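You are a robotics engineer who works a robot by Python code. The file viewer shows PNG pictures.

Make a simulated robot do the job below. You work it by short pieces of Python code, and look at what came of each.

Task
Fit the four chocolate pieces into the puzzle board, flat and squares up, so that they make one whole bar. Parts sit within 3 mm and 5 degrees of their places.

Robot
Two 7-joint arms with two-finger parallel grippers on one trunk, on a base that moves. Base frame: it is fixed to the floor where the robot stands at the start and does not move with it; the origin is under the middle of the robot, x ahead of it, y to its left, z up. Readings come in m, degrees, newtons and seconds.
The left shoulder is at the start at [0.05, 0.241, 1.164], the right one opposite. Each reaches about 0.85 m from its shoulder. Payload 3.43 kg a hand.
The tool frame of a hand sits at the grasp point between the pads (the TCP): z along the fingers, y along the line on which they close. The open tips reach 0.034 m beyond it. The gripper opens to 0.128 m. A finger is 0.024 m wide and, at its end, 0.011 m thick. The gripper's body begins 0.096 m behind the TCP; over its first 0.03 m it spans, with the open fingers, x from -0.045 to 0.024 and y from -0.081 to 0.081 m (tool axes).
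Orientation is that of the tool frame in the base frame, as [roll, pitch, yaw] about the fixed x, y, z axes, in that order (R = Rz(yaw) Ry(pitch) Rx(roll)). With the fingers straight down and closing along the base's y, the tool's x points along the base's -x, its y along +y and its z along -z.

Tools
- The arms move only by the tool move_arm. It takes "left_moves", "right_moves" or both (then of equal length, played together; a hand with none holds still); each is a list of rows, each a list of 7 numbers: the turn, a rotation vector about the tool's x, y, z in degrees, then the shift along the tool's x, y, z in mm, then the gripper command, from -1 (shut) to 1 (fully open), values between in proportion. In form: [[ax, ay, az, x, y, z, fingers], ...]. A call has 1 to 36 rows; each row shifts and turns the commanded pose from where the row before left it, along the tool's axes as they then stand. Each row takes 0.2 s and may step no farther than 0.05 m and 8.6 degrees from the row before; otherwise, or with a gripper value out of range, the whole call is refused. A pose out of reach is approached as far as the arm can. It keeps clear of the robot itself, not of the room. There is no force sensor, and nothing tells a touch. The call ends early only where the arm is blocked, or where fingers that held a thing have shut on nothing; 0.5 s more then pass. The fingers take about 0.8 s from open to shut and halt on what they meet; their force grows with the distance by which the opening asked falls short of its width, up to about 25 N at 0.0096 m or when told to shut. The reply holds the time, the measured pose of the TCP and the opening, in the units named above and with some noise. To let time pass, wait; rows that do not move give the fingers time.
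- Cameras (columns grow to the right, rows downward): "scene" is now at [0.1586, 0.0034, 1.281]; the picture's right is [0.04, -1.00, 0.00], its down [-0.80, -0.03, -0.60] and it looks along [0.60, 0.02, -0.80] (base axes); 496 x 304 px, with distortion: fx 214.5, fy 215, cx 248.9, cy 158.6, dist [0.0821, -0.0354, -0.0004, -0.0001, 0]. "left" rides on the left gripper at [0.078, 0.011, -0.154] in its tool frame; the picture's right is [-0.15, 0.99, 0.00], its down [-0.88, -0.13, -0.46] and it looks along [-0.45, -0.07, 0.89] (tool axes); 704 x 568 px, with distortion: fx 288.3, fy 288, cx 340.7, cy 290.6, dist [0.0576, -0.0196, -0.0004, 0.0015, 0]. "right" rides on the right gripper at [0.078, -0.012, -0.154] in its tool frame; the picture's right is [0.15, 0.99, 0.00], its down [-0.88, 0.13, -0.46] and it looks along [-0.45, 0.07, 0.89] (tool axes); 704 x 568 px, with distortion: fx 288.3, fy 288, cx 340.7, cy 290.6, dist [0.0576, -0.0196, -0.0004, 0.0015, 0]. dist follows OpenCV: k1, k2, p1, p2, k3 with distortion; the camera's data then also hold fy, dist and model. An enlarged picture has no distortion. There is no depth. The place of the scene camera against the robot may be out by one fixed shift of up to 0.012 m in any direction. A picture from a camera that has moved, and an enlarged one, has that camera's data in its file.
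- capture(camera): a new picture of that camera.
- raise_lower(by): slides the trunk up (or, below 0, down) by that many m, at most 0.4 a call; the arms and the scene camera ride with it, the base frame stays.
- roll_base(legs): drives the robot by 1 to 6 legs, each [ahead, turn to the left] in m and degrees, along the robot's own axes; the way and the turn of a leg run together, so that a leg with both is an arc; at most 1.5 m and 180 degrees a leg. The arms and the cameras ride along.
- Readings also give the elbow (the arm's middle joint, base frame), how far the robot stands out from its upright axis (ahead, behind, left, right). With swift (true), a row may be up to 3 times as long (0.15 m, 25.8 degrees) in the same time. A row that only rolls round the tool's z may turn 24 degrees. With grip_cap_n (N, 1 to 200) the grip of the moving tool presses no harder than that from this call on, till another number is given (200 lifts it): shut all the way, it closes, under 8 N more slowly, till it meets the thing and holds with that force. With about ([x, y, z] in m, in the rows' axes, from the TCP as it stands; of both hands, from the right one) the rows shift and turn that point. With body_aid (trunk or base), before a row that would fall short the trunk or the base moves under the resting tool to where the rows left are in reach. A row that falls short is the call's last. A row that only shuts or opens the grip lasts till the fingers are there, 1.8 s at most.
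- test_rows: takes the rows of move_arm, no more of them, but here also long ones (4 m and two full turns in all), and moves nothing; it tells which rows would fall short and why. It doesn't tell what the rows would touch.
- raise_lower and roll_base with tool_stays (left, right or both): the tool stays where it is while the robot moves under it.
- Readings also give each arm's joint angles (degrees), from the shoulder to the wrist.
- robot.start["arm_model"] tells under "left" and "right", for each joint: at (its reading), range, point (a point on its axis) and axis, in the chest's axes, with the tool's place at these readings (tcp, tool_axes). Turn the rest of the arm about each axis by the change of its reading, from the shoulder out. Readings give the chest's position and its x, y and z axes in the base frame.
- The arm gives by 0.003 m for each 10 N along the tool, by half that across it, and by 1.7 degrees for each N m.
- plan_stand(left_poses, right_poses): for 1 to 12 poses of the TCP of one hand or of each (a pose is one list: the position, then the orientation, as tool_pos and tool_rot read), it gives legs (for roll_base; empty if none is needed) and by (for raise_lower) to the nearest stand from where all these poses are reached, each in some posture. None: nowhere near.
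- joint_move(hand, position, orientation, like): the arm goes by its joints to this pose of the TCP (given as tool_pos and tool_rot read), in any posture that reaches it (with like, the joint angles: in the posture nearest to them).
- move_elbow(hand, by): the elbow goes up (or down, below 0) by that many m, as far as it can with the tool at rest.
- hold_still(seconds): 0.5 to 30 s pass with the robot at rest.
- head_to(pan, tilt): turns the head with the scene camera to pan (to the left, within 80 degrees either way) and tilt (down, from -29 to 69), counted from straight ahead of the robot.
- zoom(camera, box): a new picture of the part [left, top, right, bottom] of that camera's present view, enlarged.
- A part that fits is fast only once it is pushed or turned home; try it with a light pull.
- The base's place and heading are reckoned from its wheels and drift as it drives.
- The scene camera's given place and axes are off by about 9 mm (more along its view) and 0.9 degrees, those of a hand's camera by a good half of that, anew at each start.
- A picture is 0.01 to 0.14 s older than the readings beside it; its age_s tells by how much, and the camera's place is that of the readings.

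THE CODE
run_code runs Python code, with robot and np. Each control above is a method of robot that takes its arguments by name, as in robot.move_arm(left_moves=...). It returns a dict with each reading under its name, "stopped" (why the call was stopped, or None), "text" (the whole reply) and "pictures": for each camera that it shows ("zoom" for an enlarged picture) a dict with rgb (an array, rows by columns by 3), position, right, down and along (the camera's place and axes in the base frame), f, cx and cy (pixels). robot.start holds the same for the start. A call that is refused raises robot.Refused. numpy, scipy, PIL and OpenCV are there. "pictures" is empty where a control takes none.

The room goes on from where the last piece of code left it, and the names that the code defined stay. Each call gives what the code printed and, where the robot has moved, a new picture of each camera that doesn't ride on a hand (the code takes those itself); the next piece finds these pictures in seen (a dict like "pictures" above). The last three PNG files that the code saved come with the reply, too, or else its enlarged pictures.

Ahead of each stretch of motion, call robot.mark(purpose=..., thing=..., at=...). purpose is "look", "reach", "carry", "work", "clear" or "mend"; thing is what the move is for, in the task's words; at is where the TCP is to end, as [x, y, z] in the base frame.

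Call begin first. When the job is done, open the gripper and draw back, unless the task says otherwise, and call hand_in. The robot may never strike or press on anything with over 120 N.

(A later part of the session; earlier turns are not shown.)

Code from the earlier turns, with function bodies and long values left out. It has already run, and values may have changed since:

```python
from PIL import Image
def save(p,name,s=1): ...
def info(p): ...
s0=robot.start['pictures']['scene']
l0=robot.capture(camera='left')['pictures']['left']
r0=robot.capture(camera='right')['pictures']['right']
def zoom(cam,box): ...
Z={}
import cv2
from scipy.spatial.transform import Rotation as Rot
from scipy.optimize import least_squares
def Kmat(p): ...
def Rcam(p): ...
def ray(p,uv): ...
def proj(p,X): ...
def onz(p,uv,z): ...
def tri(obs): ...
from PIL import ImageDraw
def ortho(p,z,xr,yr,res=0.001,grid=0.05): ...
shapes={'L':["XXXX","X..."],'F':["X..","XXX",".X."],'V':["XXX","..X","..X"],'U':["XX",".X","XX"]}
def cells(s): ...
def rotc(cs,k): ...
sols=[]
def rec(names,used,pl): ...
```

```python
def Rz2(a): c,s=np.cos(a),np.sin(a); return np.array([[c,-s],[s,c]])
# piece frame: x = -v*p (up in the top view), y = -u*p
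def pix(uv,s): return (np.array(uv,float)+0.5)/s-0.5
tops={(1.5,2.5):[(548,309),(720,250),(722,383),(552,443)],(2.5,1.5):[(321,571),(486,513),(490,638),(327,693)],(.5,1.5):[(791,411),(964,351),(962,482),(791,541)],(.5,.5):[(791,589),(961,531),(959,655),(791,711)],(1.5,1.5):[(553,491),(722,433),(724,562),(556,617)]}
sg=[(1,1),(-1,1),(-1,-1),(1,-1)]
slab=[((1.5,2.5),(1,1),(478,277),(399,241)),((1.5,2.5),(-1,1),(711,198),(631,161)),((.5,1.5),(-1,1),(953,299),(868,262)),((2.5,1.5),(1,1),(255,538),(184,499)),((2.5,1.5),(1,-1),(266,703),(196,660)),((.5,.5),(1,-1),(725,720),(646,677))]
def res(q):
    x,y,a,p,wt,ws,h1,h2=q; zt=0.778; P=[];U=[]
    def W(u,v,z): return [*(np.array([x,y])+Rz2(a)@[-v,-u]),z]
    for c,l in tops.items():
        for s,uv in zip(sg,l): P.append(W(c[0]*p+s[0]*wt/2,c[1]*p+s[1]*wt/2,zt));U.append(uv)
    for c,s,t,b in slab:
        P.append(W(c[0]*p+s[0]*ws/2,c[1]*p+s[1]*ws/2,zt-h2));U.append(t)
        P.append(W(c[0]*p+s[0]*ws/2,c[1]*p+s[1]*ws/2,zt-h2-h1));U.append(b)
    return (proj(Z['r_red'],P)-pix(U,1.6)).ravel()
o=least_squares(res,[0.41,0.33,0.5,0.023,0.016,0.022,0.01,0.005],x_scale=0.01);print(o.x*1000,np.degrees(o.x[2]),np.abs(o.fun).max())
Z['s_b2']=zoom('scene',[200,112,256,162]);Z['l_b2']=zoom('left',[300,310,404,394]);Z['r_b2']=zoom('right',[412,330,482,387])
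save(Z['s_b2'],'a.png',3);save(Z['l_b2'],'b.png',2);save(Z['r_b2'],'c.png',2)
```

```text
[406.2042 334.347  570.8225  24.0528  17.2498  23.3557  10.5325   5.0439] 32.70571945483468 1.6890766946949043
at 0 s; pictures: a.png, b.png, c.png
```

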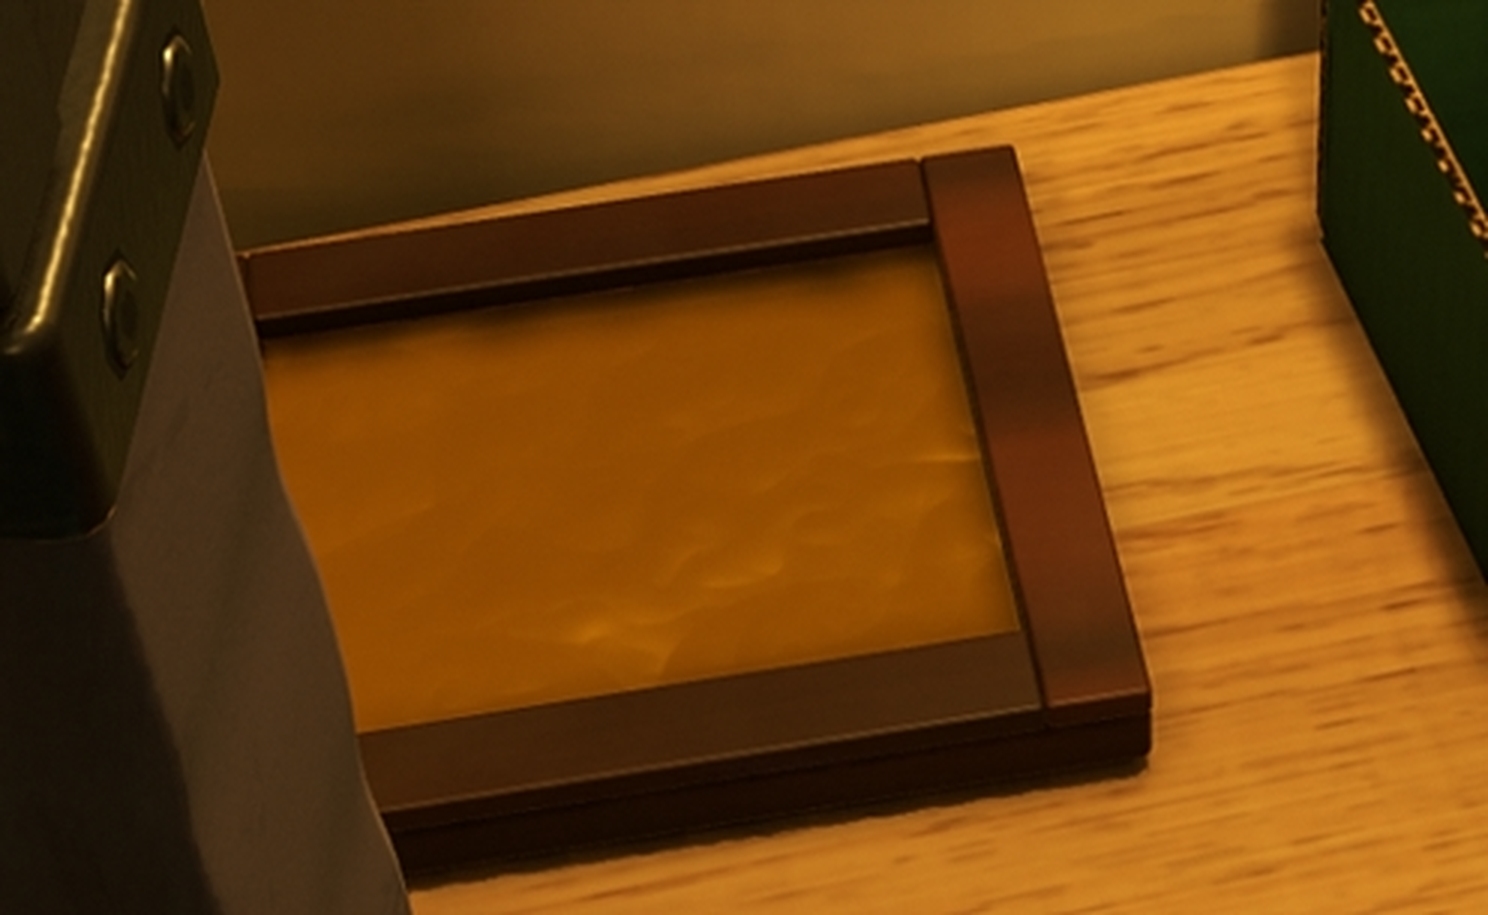

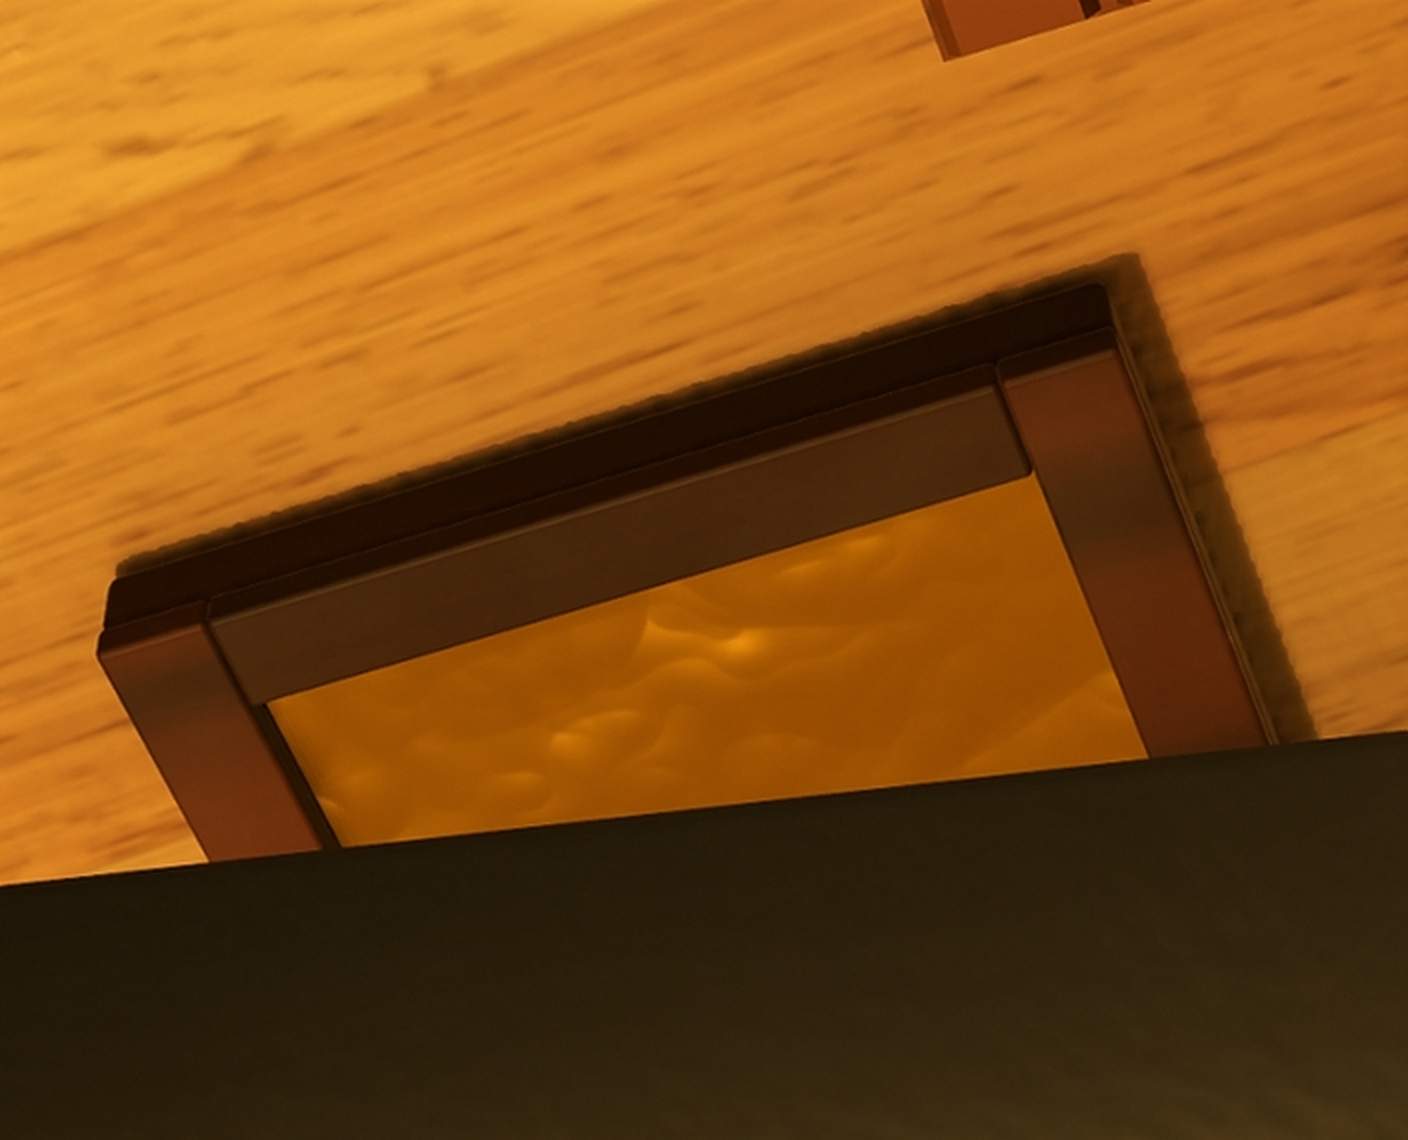

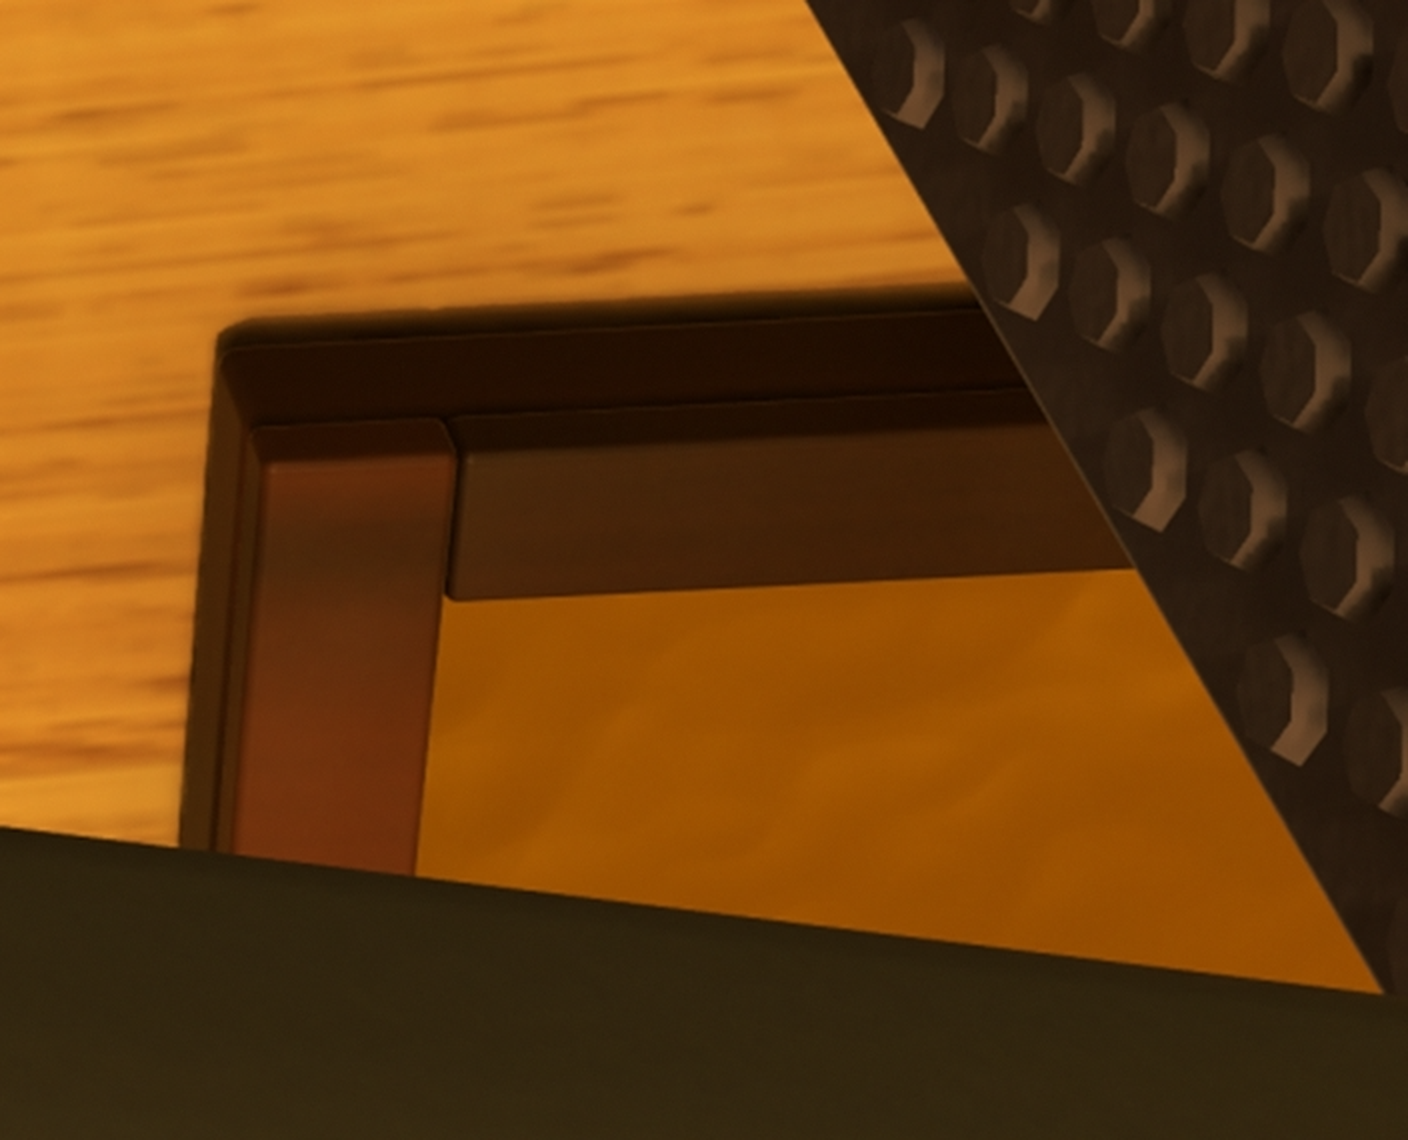

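```python
def bpt(q,kind,sx,sy,zt):
    x,y,a,hx,hy,w,hr,hb=q
    e=0 if kind in('it','if') else w
    z={'it':zt,'ot':zt,'if':zt-hr,'os':zt-hr,'ob':zt-hr-hb}[kind]
    return [*(np.array([x,y])+Rz2(a)@[sx*(hx+e),sy*(hy+e)]),z]
ol=[('it',-1,-1,(255,706)),('it',-1,1,(1034,473)),('ot',-1,-1,(99,656)),('ot',-1,1,(1118,347)),('os',-1,1,(1112,325)),('ob',-1,1,(1103,282)),('os',-1,-1,(104,630)),('ob',-1,-1,(112,580))]
os_=[('it',-1,-1,(1024,629)),('it',1,-1,(931,221)),('it',1,1,(256,322)),('ot',-1,-1,(1150,690)),('ot',1,-1,(1015,145)),('os',-1,-1,(1150,712)),('ob',-1,-1,(1150,754)),('if',1,-1,(932,245))]
for p,ob,s in((Z['l_b2'],ol,2),(Z['s_b2'],os_,3)):
    f=lambda q:np.r_[(proj(p,[bpt(q,k,a,b,0.778) for k,a,b,uv in ob])-pix([o[3] for o in ob],s)).ravel(),(q[4]-q[3]-0.012)*(10 if s==3 else 1e4)]
    o=least_squares(f,[0.61,0.1,0.2,0.048,0.06,0.016,0.005,0.01],x_scale=0.01);print(o.x*1000,np.degrees(o.x[2]),np.abs(o.fun).max())
# box and lid
Z['r_box']=zoom('right',[265,280,400,389]); save(Z['r_box'],'a.png',2)
Z['s_lid']=zoom('scene',[285,35,385,165]); save(Z['s_lid'],'b.png',3)
Z['s_lid2']=zoom('scene',[330,100,410,165]); save(Z['s_lid2'],'c.png',3)
```

```text
[612.3359 104.9087 214.8946  48.3361  60.3361  17.2239   5.2207  10.9721] 12.312551459415605 1.3460725457466651
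[612.081  106.4608 230.7567  47.982   60.507   17.7153   5.0408  11.3553] 13.221386354120424 1.4379821466260836
at 0 s; pictures: a.png, b.png, c.png
```

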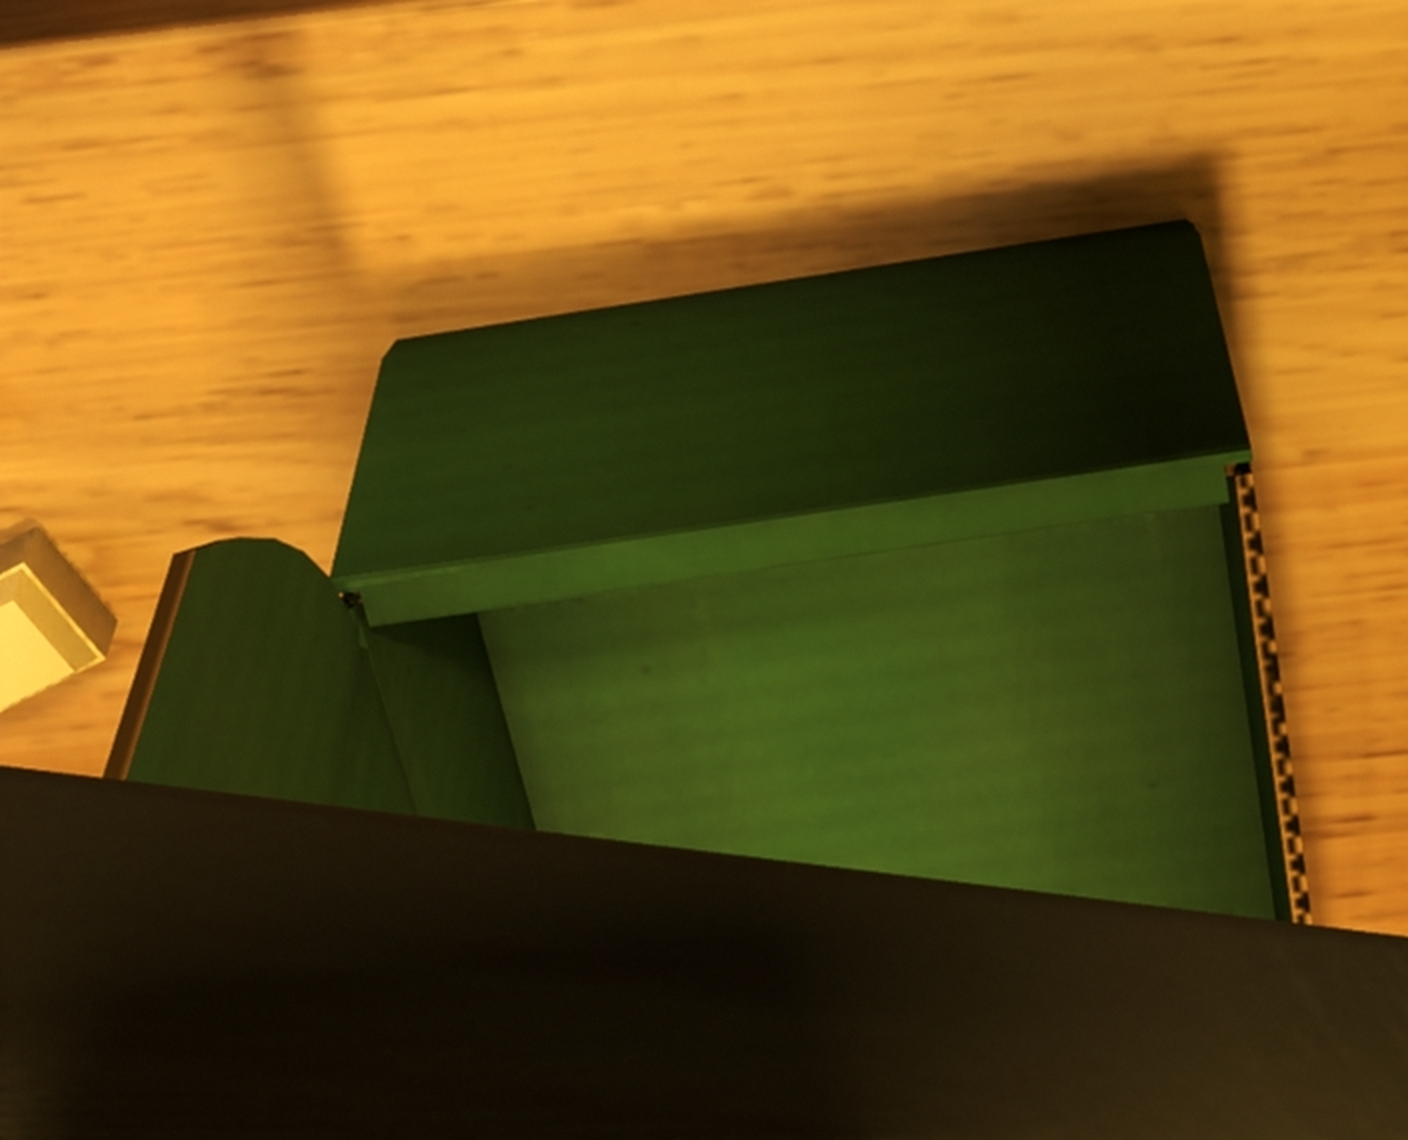

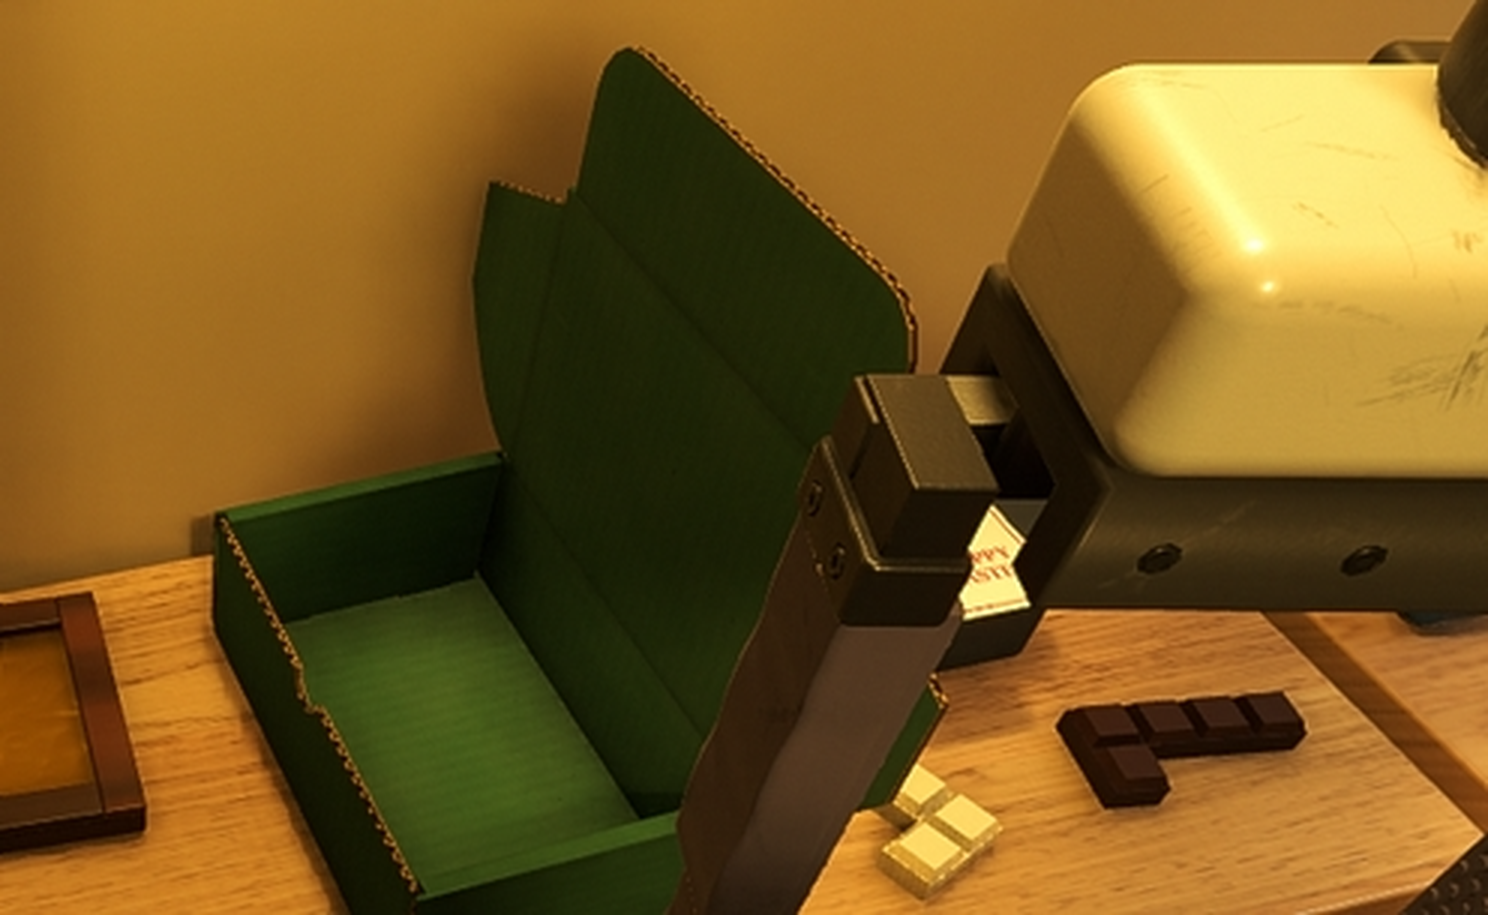

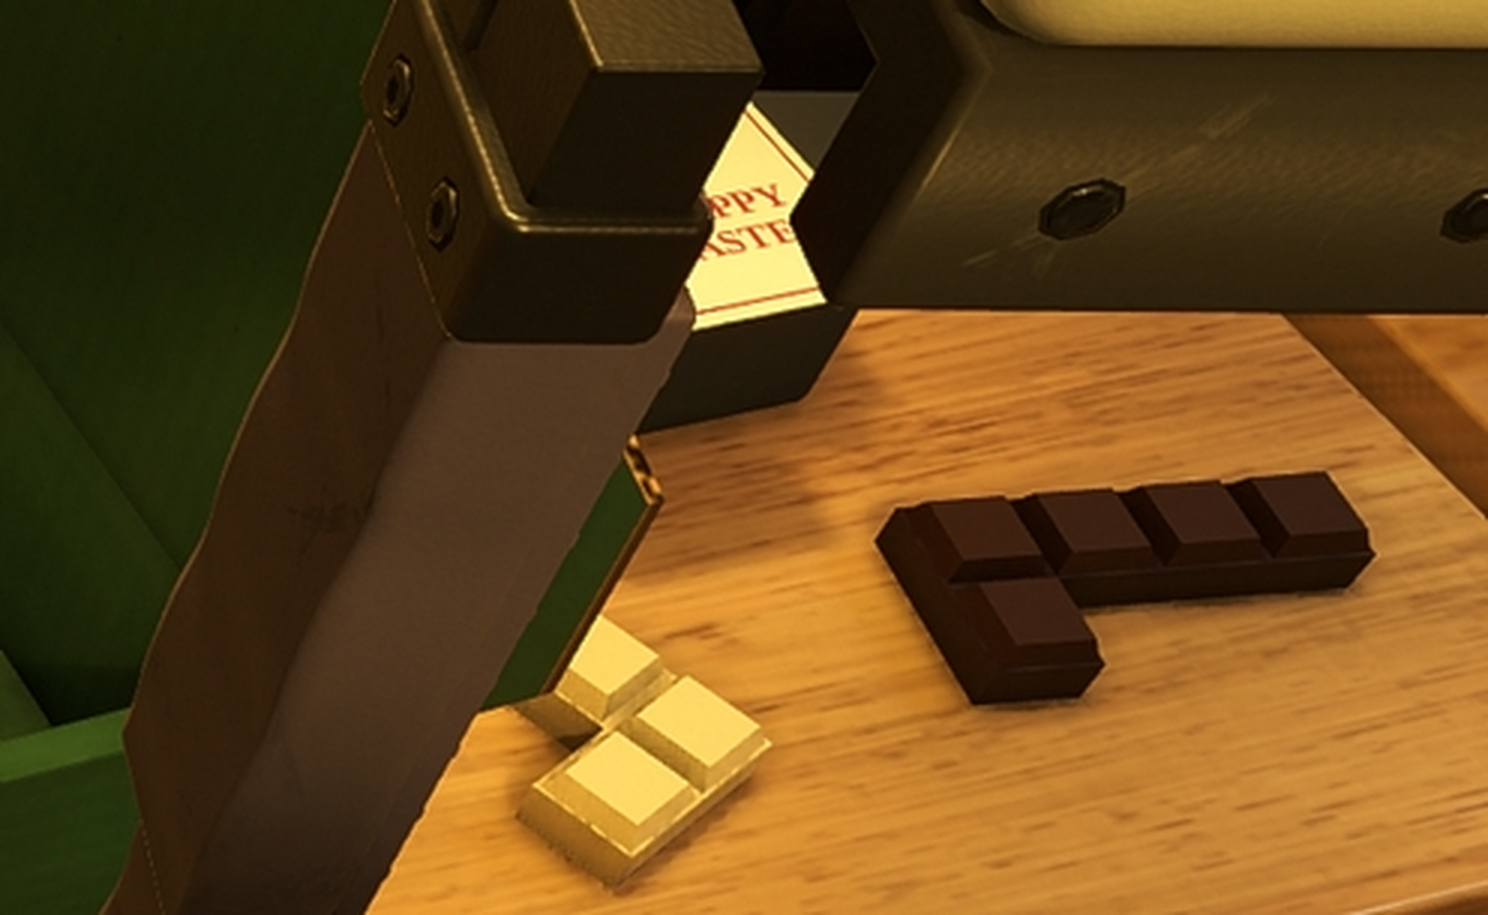

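```python
print('wall floor line',onz(l0,pix([(905,250),(1050,197)],1.5),0), onz(s0,pix([(0,805),(80,790)],3),0))
print('table back',onz(s0,pix([(188,452),(775,345)],3),0.762),onz(l0,pix([(911,482)],1.5),0.762))
print('table front',onz(s0,pix([(82,780),(1300,487)],3),0.762))
print('legs',onz(s0,pix([(505,865),(475,875),(1010,715),(1120,790)],3),0))
print('wheels',onz(l0,pix([(500,190),(345,212)],1.5),0.07),onz(r0,pix([(565,150),(730,180)],1.5),0.07))
print('belly',onz(l0,pix([(220,122),(400,72),(100,130)],1.5),0.75))
b0=onz(Z['r_box'],pix([(1195,220),(390,342)],2),0.762);print('box bottom',b0)
for z in (0.81,0.82,0.83): print(z,onz(Z['r_box'],pix([(1250,450),(333,580)],2),z),onz(Z['s_lid'],pix([(417,897),(217,513),(503,455)],3),z))
print(tri([(Z['s_lid2'],pix((553,692),3)),(Z['r_box'],pix((180,553),2))]))
Z['l_wall']=zoom('left',[560,110,704,226]); save(Z['l_wall'],'a.png',1.3)
Z['s_wall']=zoom('scene',[0,170,130,290]); save(Z['s_wall'],'b.png',2)
```

```text
wall floor line [[0.4415 1.1004 0.    ]
 [0.3708 1.408  0.    ]] [[0.3497 1.3155 0.    ]
 [0.3806 1.1885 0.    ]]
table back [[ 0.554   0.5752  0.762 ]
 [ 0.7396 -0.0066  0.762 ]] [[0.5679 0.5761 0.762 ]]
table front [[ 0.2551  0.4863  0.762 ]
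 [ 0.5528 -0.5102  0.762 ]]
legs [[ 0.2863  0.4158  0.    ]
 [ 0.2714  0.4614  0.    ]
 [ 0.5639 -0.484   0.    ]
 [ 0.4445 -0.6486  0.    ]]
wheels [[ 0.1513  0.1145  0.07  ]
 [ 0.1437 -0.2519  0.07  ]] [[ 0.126  -0.0835  0.07  ]
 [ 0.1309  0.2846  0.07  ]]
belly [[ 0.0949 -0.1085  0.75  ]
 [ 0.0835  0.0577  0.75  ]
 [ 0.0859 -0.2159  0.75  ]]
box bottom [[ 0.4825 -0.0805  0.762 ]
 [ 0.5248 -0.2084  0.762 ]]
0.81 [[ 0.4947 -0.0754  0.81  ]
 [ 0.5388 -0.2104  0.81  ]] [[ 0.5008 -0.088   0.81  ]
 [ 0.7143 -0.0115  0.81  ]
 [ 0.7608 -0.1465  0.81  ]]
0.82 [[ 0.4884 -0.0782  0.82  ]
 [ 0.5313 -0.2096  0.82  ]] [[ 0.4935 -0.086   0.82  ]
 [ 0.7025 -0.0112  0.82  ]
 [ 0.748  -0.1433  0.82  ]]
0.83 [[ 0.4821 -0.0809  0.83  ]
 [ 0.5239 -0.2088  0.83  ]] [[ 0.4862 -0.0841  0.83  ]
 [ 0.6907 -0.0109  0.83  ]
 [ 0.7352 -0.1401  0.83  ]]
(array([ 0.4709, -0.2208,  0.904 ]), [array([0.9, 5.9]), array([ 0.3, 12.2])])
at 0 s; pictures: a.png, b.png
```

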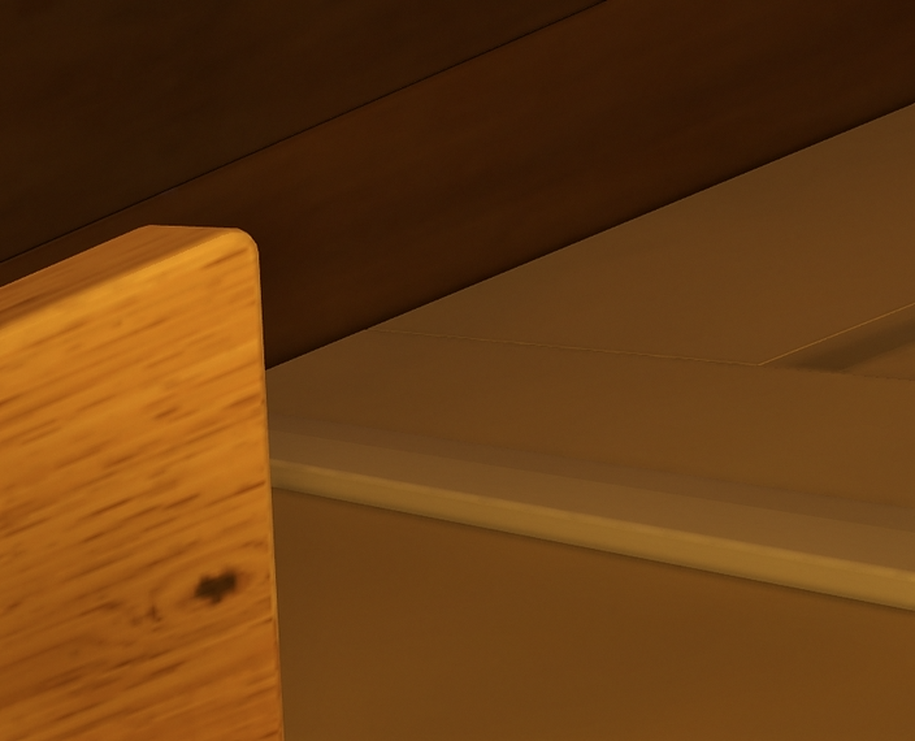

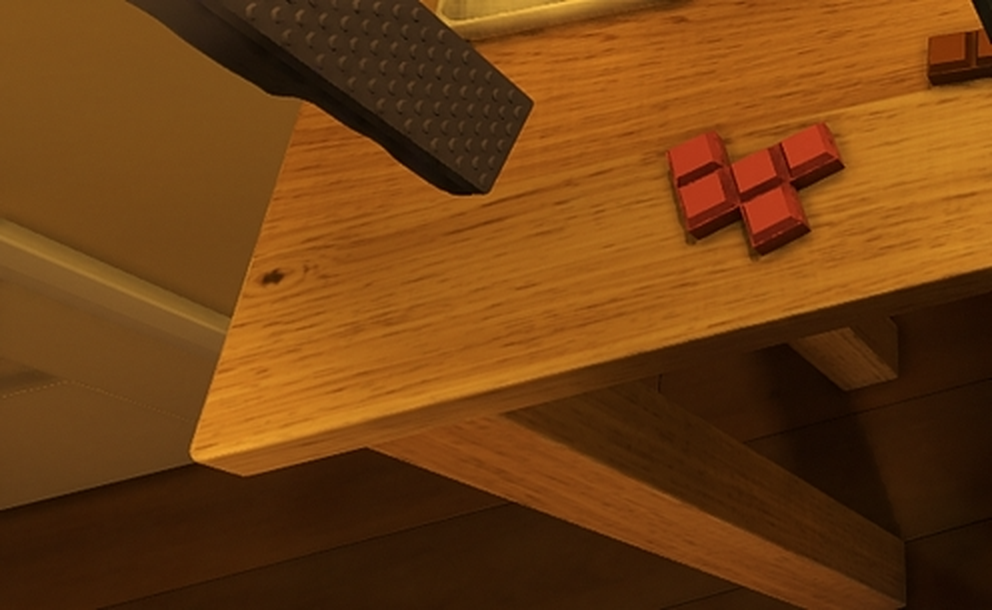

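```python
def onplane(p,uv,n,c):
    d=ray(p,uv);o=np.array(p['position']);n=np.array(n,float); return o+d*((c-n@o)/(d@n))[:,None]
ab=np.radians(18.3); nb=np.array([np.cos(ab),np.sin(ab),0]); mb=np.array([np.sin(ab),-np.cos(ab),0]); H0=np.array([0.525,-0.209,0.828])
P=onplane(Z['s_lid'],pix([(503,455),(572,190),(610,25)],3),nb,nb@[0.737,-0.141,0]);print(P,(P-H0)@mb)
P=onz(Z['s_lid'],pix([(640,48),(905,295)],3),P[2,2]);print(P,(P-H0)@mb,(P-H0)@nb)
print('rail',onz(s0,pix([(1135,362)],3),1.1335)-[0.3314,-0.1699,0],onz(s0,pix([(475,412)],3),1.0723+.096)-[0.2773,0.1248,0])
def Rpsi(psi): return Rot.from_euler('z',psi,degrees=True).as_matrix()@np.diag([-1.,1,-1])
def rpy(R): return Rot.from_matrix(R).as_euler('xyz',degrees=True)
def pose(x,y,z,psi): return [x,y,z,*[float(v) for v in rpy(Rpsi(psi))]]
LP=[pose(0.467,0.18,0.80,12),pose(0.613,0.154,0.815,102.5),pose(0.372,0.272,0.80,32.7),pose(0.60,0.102,0.815,102.5)]
RP=[pose(0.585,-0.302,0.80,126),pose(0.605,0.079,0.815,102.5),pose(0.63,-0.435,0.80,-170),pose(0.622,0.058,0.815,102.5)]
print(robot.plan_stand(left_poses=LP,right_poses=RP)['text'])
AM=robot.start['arm_model']
def fk(hand,q):
    m=AM[hand];T=np.eye(4);pts=[]
    for i in range(7):
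        a=np.array(m['axis'][i]);a/=np.linalg.norm(a);p=np.array(m['point'][i])
        pts.append(T[:3,:3]@p+T[:3,3])
        R=Rot.from_rotvec(a*np.radians(q[i]-m['at'][i])).as_matrix();M=np.eye(4);M[:3,:3]=R;M[:3,3]=p-R@p;T=T@M
    return T[:3,:3]@m['tcp']+T[:3,3],T[:3,:3]@np.array(m['tool_axes']).T,np.array(pts)
def ik(hand,p,R,base,ez,q0=None):
    bx,by,bh,cz=base;Rb=Rot.from_euler('z',bh,degrees=True).as_matrix();c=np.array([bx,by,cz])
    pl=Rb.T@(np.array(p)-c);Rl=Rb.T@R
    def f(q):
        t,Rr,pts=fk(hand,q);return np.r_[(t-pl)*100,Rot.from_matrix(Rr@Rl.T).as_rotvec()*20,(pts[3,2]+cz-ez)*10]
    o=least_squares(f,AM[hand]['at'] if q0 is None else q0);q=o.x.copy();q[6]=(q[6]+180)%360-180
    return q.round(0),(Rb@fk(hand,q)[2][3]+c).round(3),round(o.cost,3)
for base in [(0.12,0.0,0,1.166),(0.12,0.013,12,1.166),(0.11,0.01,10,1.2)]:
    print(base)
    for h,PP in(('left',LP),('right',RP)):
        for p in PP: print(h,ik(h,p[:3],Rot.from_euler('xyz',p[3:],degrees=True).as_matrix(),base,1.17))
print(robot.test_rows(left_moves=[[0,0,0,-190,55,270,0]])['text'])
```

```text
[[ 0.7368 -0.1405  0.8288]
 [ 0.7379 -0.1436  0.9551]
 [ 0.7377 -0.1432  1.0173]] [0.0015 0.0047 0.0043]
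[[ 0.7211 -0.1513  1.0173]
 [ 0.5738 -0.2058  1.0173]] [0.0068 0.0122] [0.2043 0.0473]
rail [[-0.0126  0.0554  1.1335]] [[-0.0185 -0.0541  1.1683]]
legs: [[0.15, 0.0], [0.0, 15.0]]
by: -0.1
(0.12, 0.0, 0, 1.166)
left (array([  93.,   44., -121.,  122., -104.,   64.,  -87.]), array([0.407, 0.442, 1.17 ]), np.float64(0.0))
left (array([  93.,   29., -115.,   88.,  -87.,   66.,  -20.]), array([0.45 , 0.376, 1.17 ]), np.float64(0.0))
left (array([  99.,   70., -135.,  141., -118.,   65.,  -72.]), array([0.289, 0.528, 1.17 ]), np.float64(0.0))
left (array([  92.,   22., -115.,   88.,  -87.,   66.,  -13.]), array([0.464, 0.342, 1.17 ]), np.float64(0.0))
right (array([  94.,   51., -119.,   96.,  -90.,   63.,   98.]), array([ 0.377, -0.473,  1.17 ]), np.float64(0.0))
right (array([  93.,  -12., -121.,   58.,  -70.,   65.,  142.]), array([ 0.47 , -0.162,  1.17 ]), np.float64(0.0))
right (array([  94.,   54., -123.,   72.,  -77.,   63.,    4.]), array([ 0.365, -0.483,  1.17 ]), np.float64(0.0))
right (array([  93.,   -9., -121.,   57.,  -69.,   65.,  139.]), array([ 0.473, -0.175,  1.17 ]), np.float64(0.0))
(0.12, 0.013, 12, 1.166)
left (array([  93.,   25., -118.,  111.,  -98.,   64.,  -94.]), array([0.376, 0.433, 1.17 ]), np.float64(0.0))
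left (array([  92.,    8., -117.,   72.,  -79.,   66.,  -29.]), array([0.416, 0.348, 1.17 ]), np.float64(0.0))
left (array([  94.,   50., -125.,  132., -111.,   65.,  -73.]), array([0.28 , 0.525, 1.17 ]), np.float64(0.0))
left (array([  92.,    2., -117.,   71.,  -78.,   66.,  -23.]), array([0.424, 0.315, 1.17 ]), np.float64(0.0))
right (array([  99.,   74., -125.,  106.,  -95.,   64.,   99.]), array([ 0.381, -0.477,  1.17 ]), np.float64(0.0))
right (array([  92.,   10., -115.,   79.,  -82.,   66.,  156.]), array([ 0.529, -0.186,  1.17 ]), np.float64(0.0))
right (array([-259.,   77.,  232.,   82.,  -83.,   63.,    5.]), array([ 0.366, -0.486,  1.17 ]), np.float64(0.0))
right (array([  92.,   13., -116.,   78.,  -82.,   66.,  152.]), array([ 0.529, -0.202,  1.17 ]), np.float64(0.0))
(0.11, 0.01, 10, 1.2)
left (array([  86.,   28., -116.,  107., -103.,   64.,  -95.]), array([0.372, 0.432, 1.17 ]), np.float64(0.0))
left (array([  86.,   10., -113.,   68.,  -85.,   66.,  -30.]), array([0.413, 0.345, 1.17 ]), np.float64(0.0))
left (array([  84.,   52., -121.,  128., -116.,   65.,  -75.]), array([0.274, 0.523, 1.17 ]), np.float64(0.0))
left (array([  86.,    4., -114.,   68.,  -85.,   66.,  -24.]), array([0.421, 0.312, 1.17 ]), np.float64(0.0))
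right (array([  80.,   68., -107.,   99.,  -99.,   64.,   98.]), array([ 0.377, -0.473,  1.17 ]), np.float64(0.0))
right (array([  86.,    6., -113.,   70.,  -85.,   66.,  151.]), array([ 0.508, -0.179,  1.17 ]), np.float64(0.0))
right (array([  78.,   71., -105.,   75.,  -87.,   63.,    4.]), array([ 0.365, -0.481,  1.17 ]), np.float64(0.0))
right (array([  86.,    9., -113.,   69.,  -85.,   66.,  148.]), array([ 0.509, -0.194,  1.17 ]), np.float64(0.0))
every row is in reach
at 0 s; pictures: scene
```

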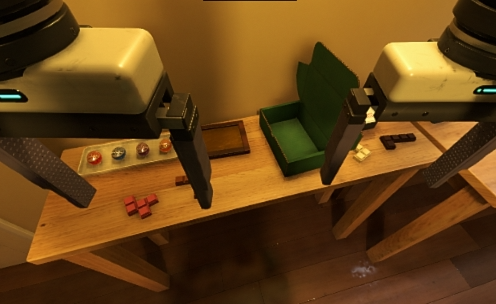

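```python
def Rtool(r,h): return Rot.from_euler('xyz',r[h+'_tool_rot'],degrees=True).as_matrix()
rr=robot.zoom(camera='left',box=[195,245,285,318]); print(rr['text'])
Z['lf0a']=rr['pictures']['zoom'];Z['lf0b']=zoom('left',[415,220,505,293])
Z['rf0a']=zoom('right',[185,218,275,291]);Z['rf0b']=zoom('right',[405,245,495,318])
Z['lV0']=zoom('left',[335,260,425,333]);Z['rV0']=zoom('right',[490,268,580,341])
def side(ps,name,s=1):
    save({'rgb':np.hstack([p['rgb'] if isinstance(p,dict) else p for p in ps])},name,s)
def gam(p,g=0.6): return (255*(p['rgb']/255.)**g).astype('u1')
side([gam(Z['lf0a']),gam(Z['lf0b'])],'a.png');side([gam(Z['rf0a']),gam(Z['rf0b'])],'b.png')
for h,p in(('left',l0),('right',r0)):
    R=Rtool(robot.start,h);print(R.T@(p['position']-robot.start[h+'_tool_pos']),R.T@Rcam(p))
```

```text
7.82 times; it has an f, cx and cy of its own
[ 0.0783  0.0129 -0.1544] [[-0.1451 -0.8803 -0.4516]
 [ 0.9894 -0.1278 -0.0689]
 [ 0.0029 -0.4568  0.8896]]
[ 0.077  -0.0113 -0.154 ] [[ 0.1463 -0.8799 -0.452 ]
 [ 0.9892  0.1304  0.0664]
 [ 0.0005 -0.4569  0.8895]]
at 0 s; pictures: a.png, b.png
```

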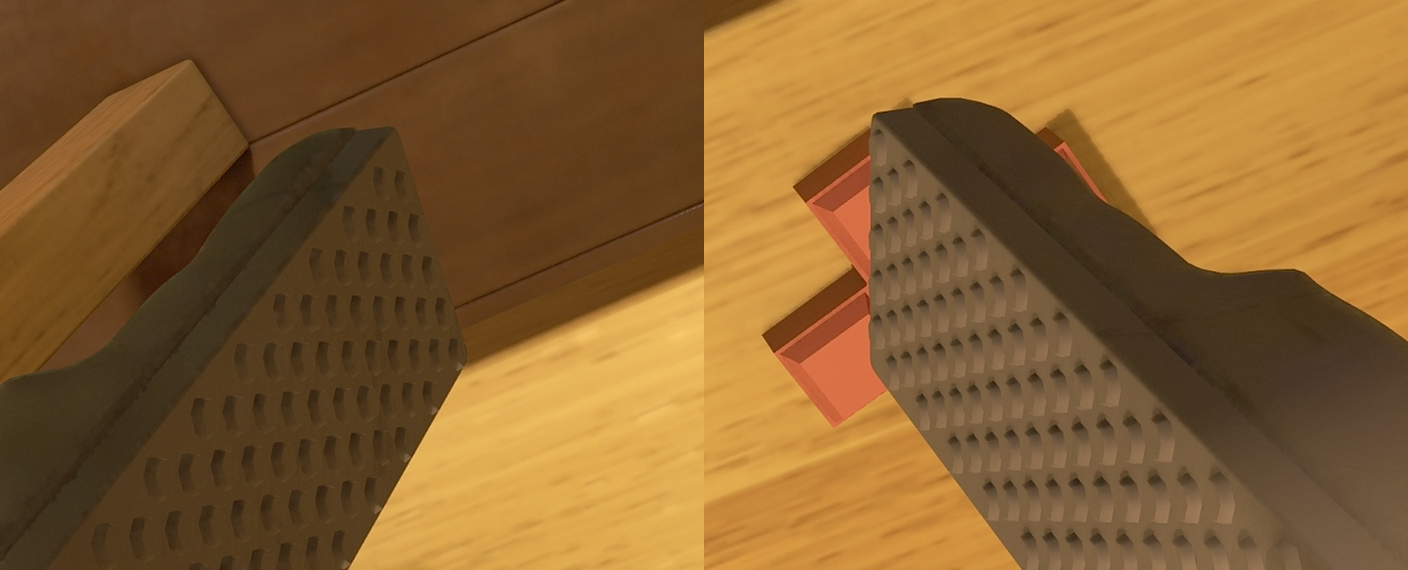

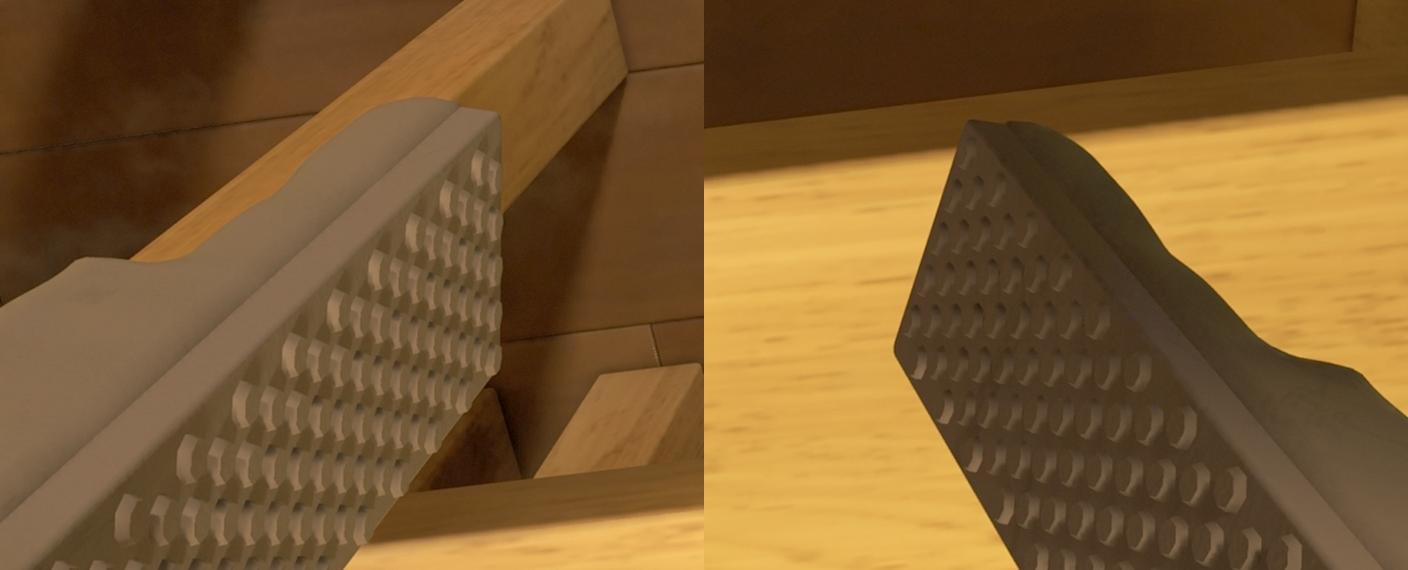

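```python
def T_(R,p): T=np.eye(4);T[:3,:3]=R;T[:3,3]=p;return T
def Tcam(p): return T_(Rcam(p),p['position'])
inv=np.linalg.inv
MNT={}
for h,p in(('left',l0),('right',r0)):
    m=AM[h];u,s,vt=np.linalg.svd(np.array(m['tool_axes']).T);Tt=T_(u@vt,np.array(m['tcp'])+[0,0,1.1645]);print(inv(Tt)@Tcam(p))
    sgn=1 if h=='left' else -1;a=np.radians(8.4)*sgn;t=np.radians(27.2)
    rt=np.array([-np.sin(a),np.cos(a),0]);al=np.array([-np.sin(t)*np.cos(a),-np.sin(t)*np.sin(a),np.cos(t)])
    MNT[h]=T_(np.array([rt,np.cross(al,rt),al]).T,[0.078,0.0115*sgn,-0.154]);print(MNT[h])
def withT(p,T):
    q=dict(p);q['position']=T[:3,3].copy();q['right'],q['down'],q['along']=T[:3,0].copy(),T[:3,1].copy(),T[:3,2].copy();return q
FING={'left':[(Z['lf0a'],[(394,127),(468,360)],-1,0.128),(Z['lf0b'],[(169,113),(166,360)],1,0.128)],'right':[(Z['rf0a'],[(499,113),(500,372)],-1,0.128),(Z['rf0b'],[(266,120),(190,350)],1,0.128)]}
for h in FING:
    for p,uv,s,w in FING[h]: print(h,onz(withT(p,MNT[h]),uv,0.034)*1000)
for i in range(3):
    c=robot.capture(camera='left');print(c['text'],c['pictures']['left']['position'],c['pictures']['left']['along'])
```

```text
[[-0.1471 -0.8804 -0.4509  0.0784]
 [ 0.9891 -0.1301 -0.0685  0.0113]
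 [ 0.0016 -0.4561  0.8899 -0.1545]
 [ 0.      0.      0.      1.    ]]
[[-0.1461 -0.8799 -0.4522  0.078 ]
 [ 0.9893 -0.1299 -0.0668  0.0115]
 [ 0.     -0.4571  0.8894 -0.154 ]
 [ 0.      0.      0.      1.    ]]
[[ 0.1459 -0.8802 -0.4517  0.0774]
 [ 0.9893  0.1301  0.0662 -0.0114]
 [ 0.0005 -0.4565  0.8897 -0.1538]
 [ 0.      0.      0.      1.    ]]
[[ 0.1461 -0.8799 -0.4522  0.078 ]
 [ 0.9893  0.1299  0.0668 -0.0115]
 [ 0.     -0.4571  0.8894 -0.154 ]
 [ 0.      0.      0.      1.    ]]
left [[ 14.6853 -64.3895  34.    ]
 [ -8.9286 -64.395   34.    ]]
left [[14.5503 65.6091 34.    ]
 [-8.2575 65.3796 34.    ]]
right [[ 16.3457 -63.4148  34.    ]
 [ -7.529  -63.2403  34.    ]]
right [[15.5174 65.8401 34.    ]
 [-7.7111 65.6483 34.    ]]
taken [0.1993 0.1378 1.2268] [ 0.4499 -0.0696 -0.8903]
taken [0.1993 0.1378 1.2268] [ 0.4499 -0.0696 -0.8903]
taken [0.1993 0.1378 1.2268] [ 0.4499 -0.0696 -0.8903]
at 0 s; pictures: none, as the robot has not moved
```

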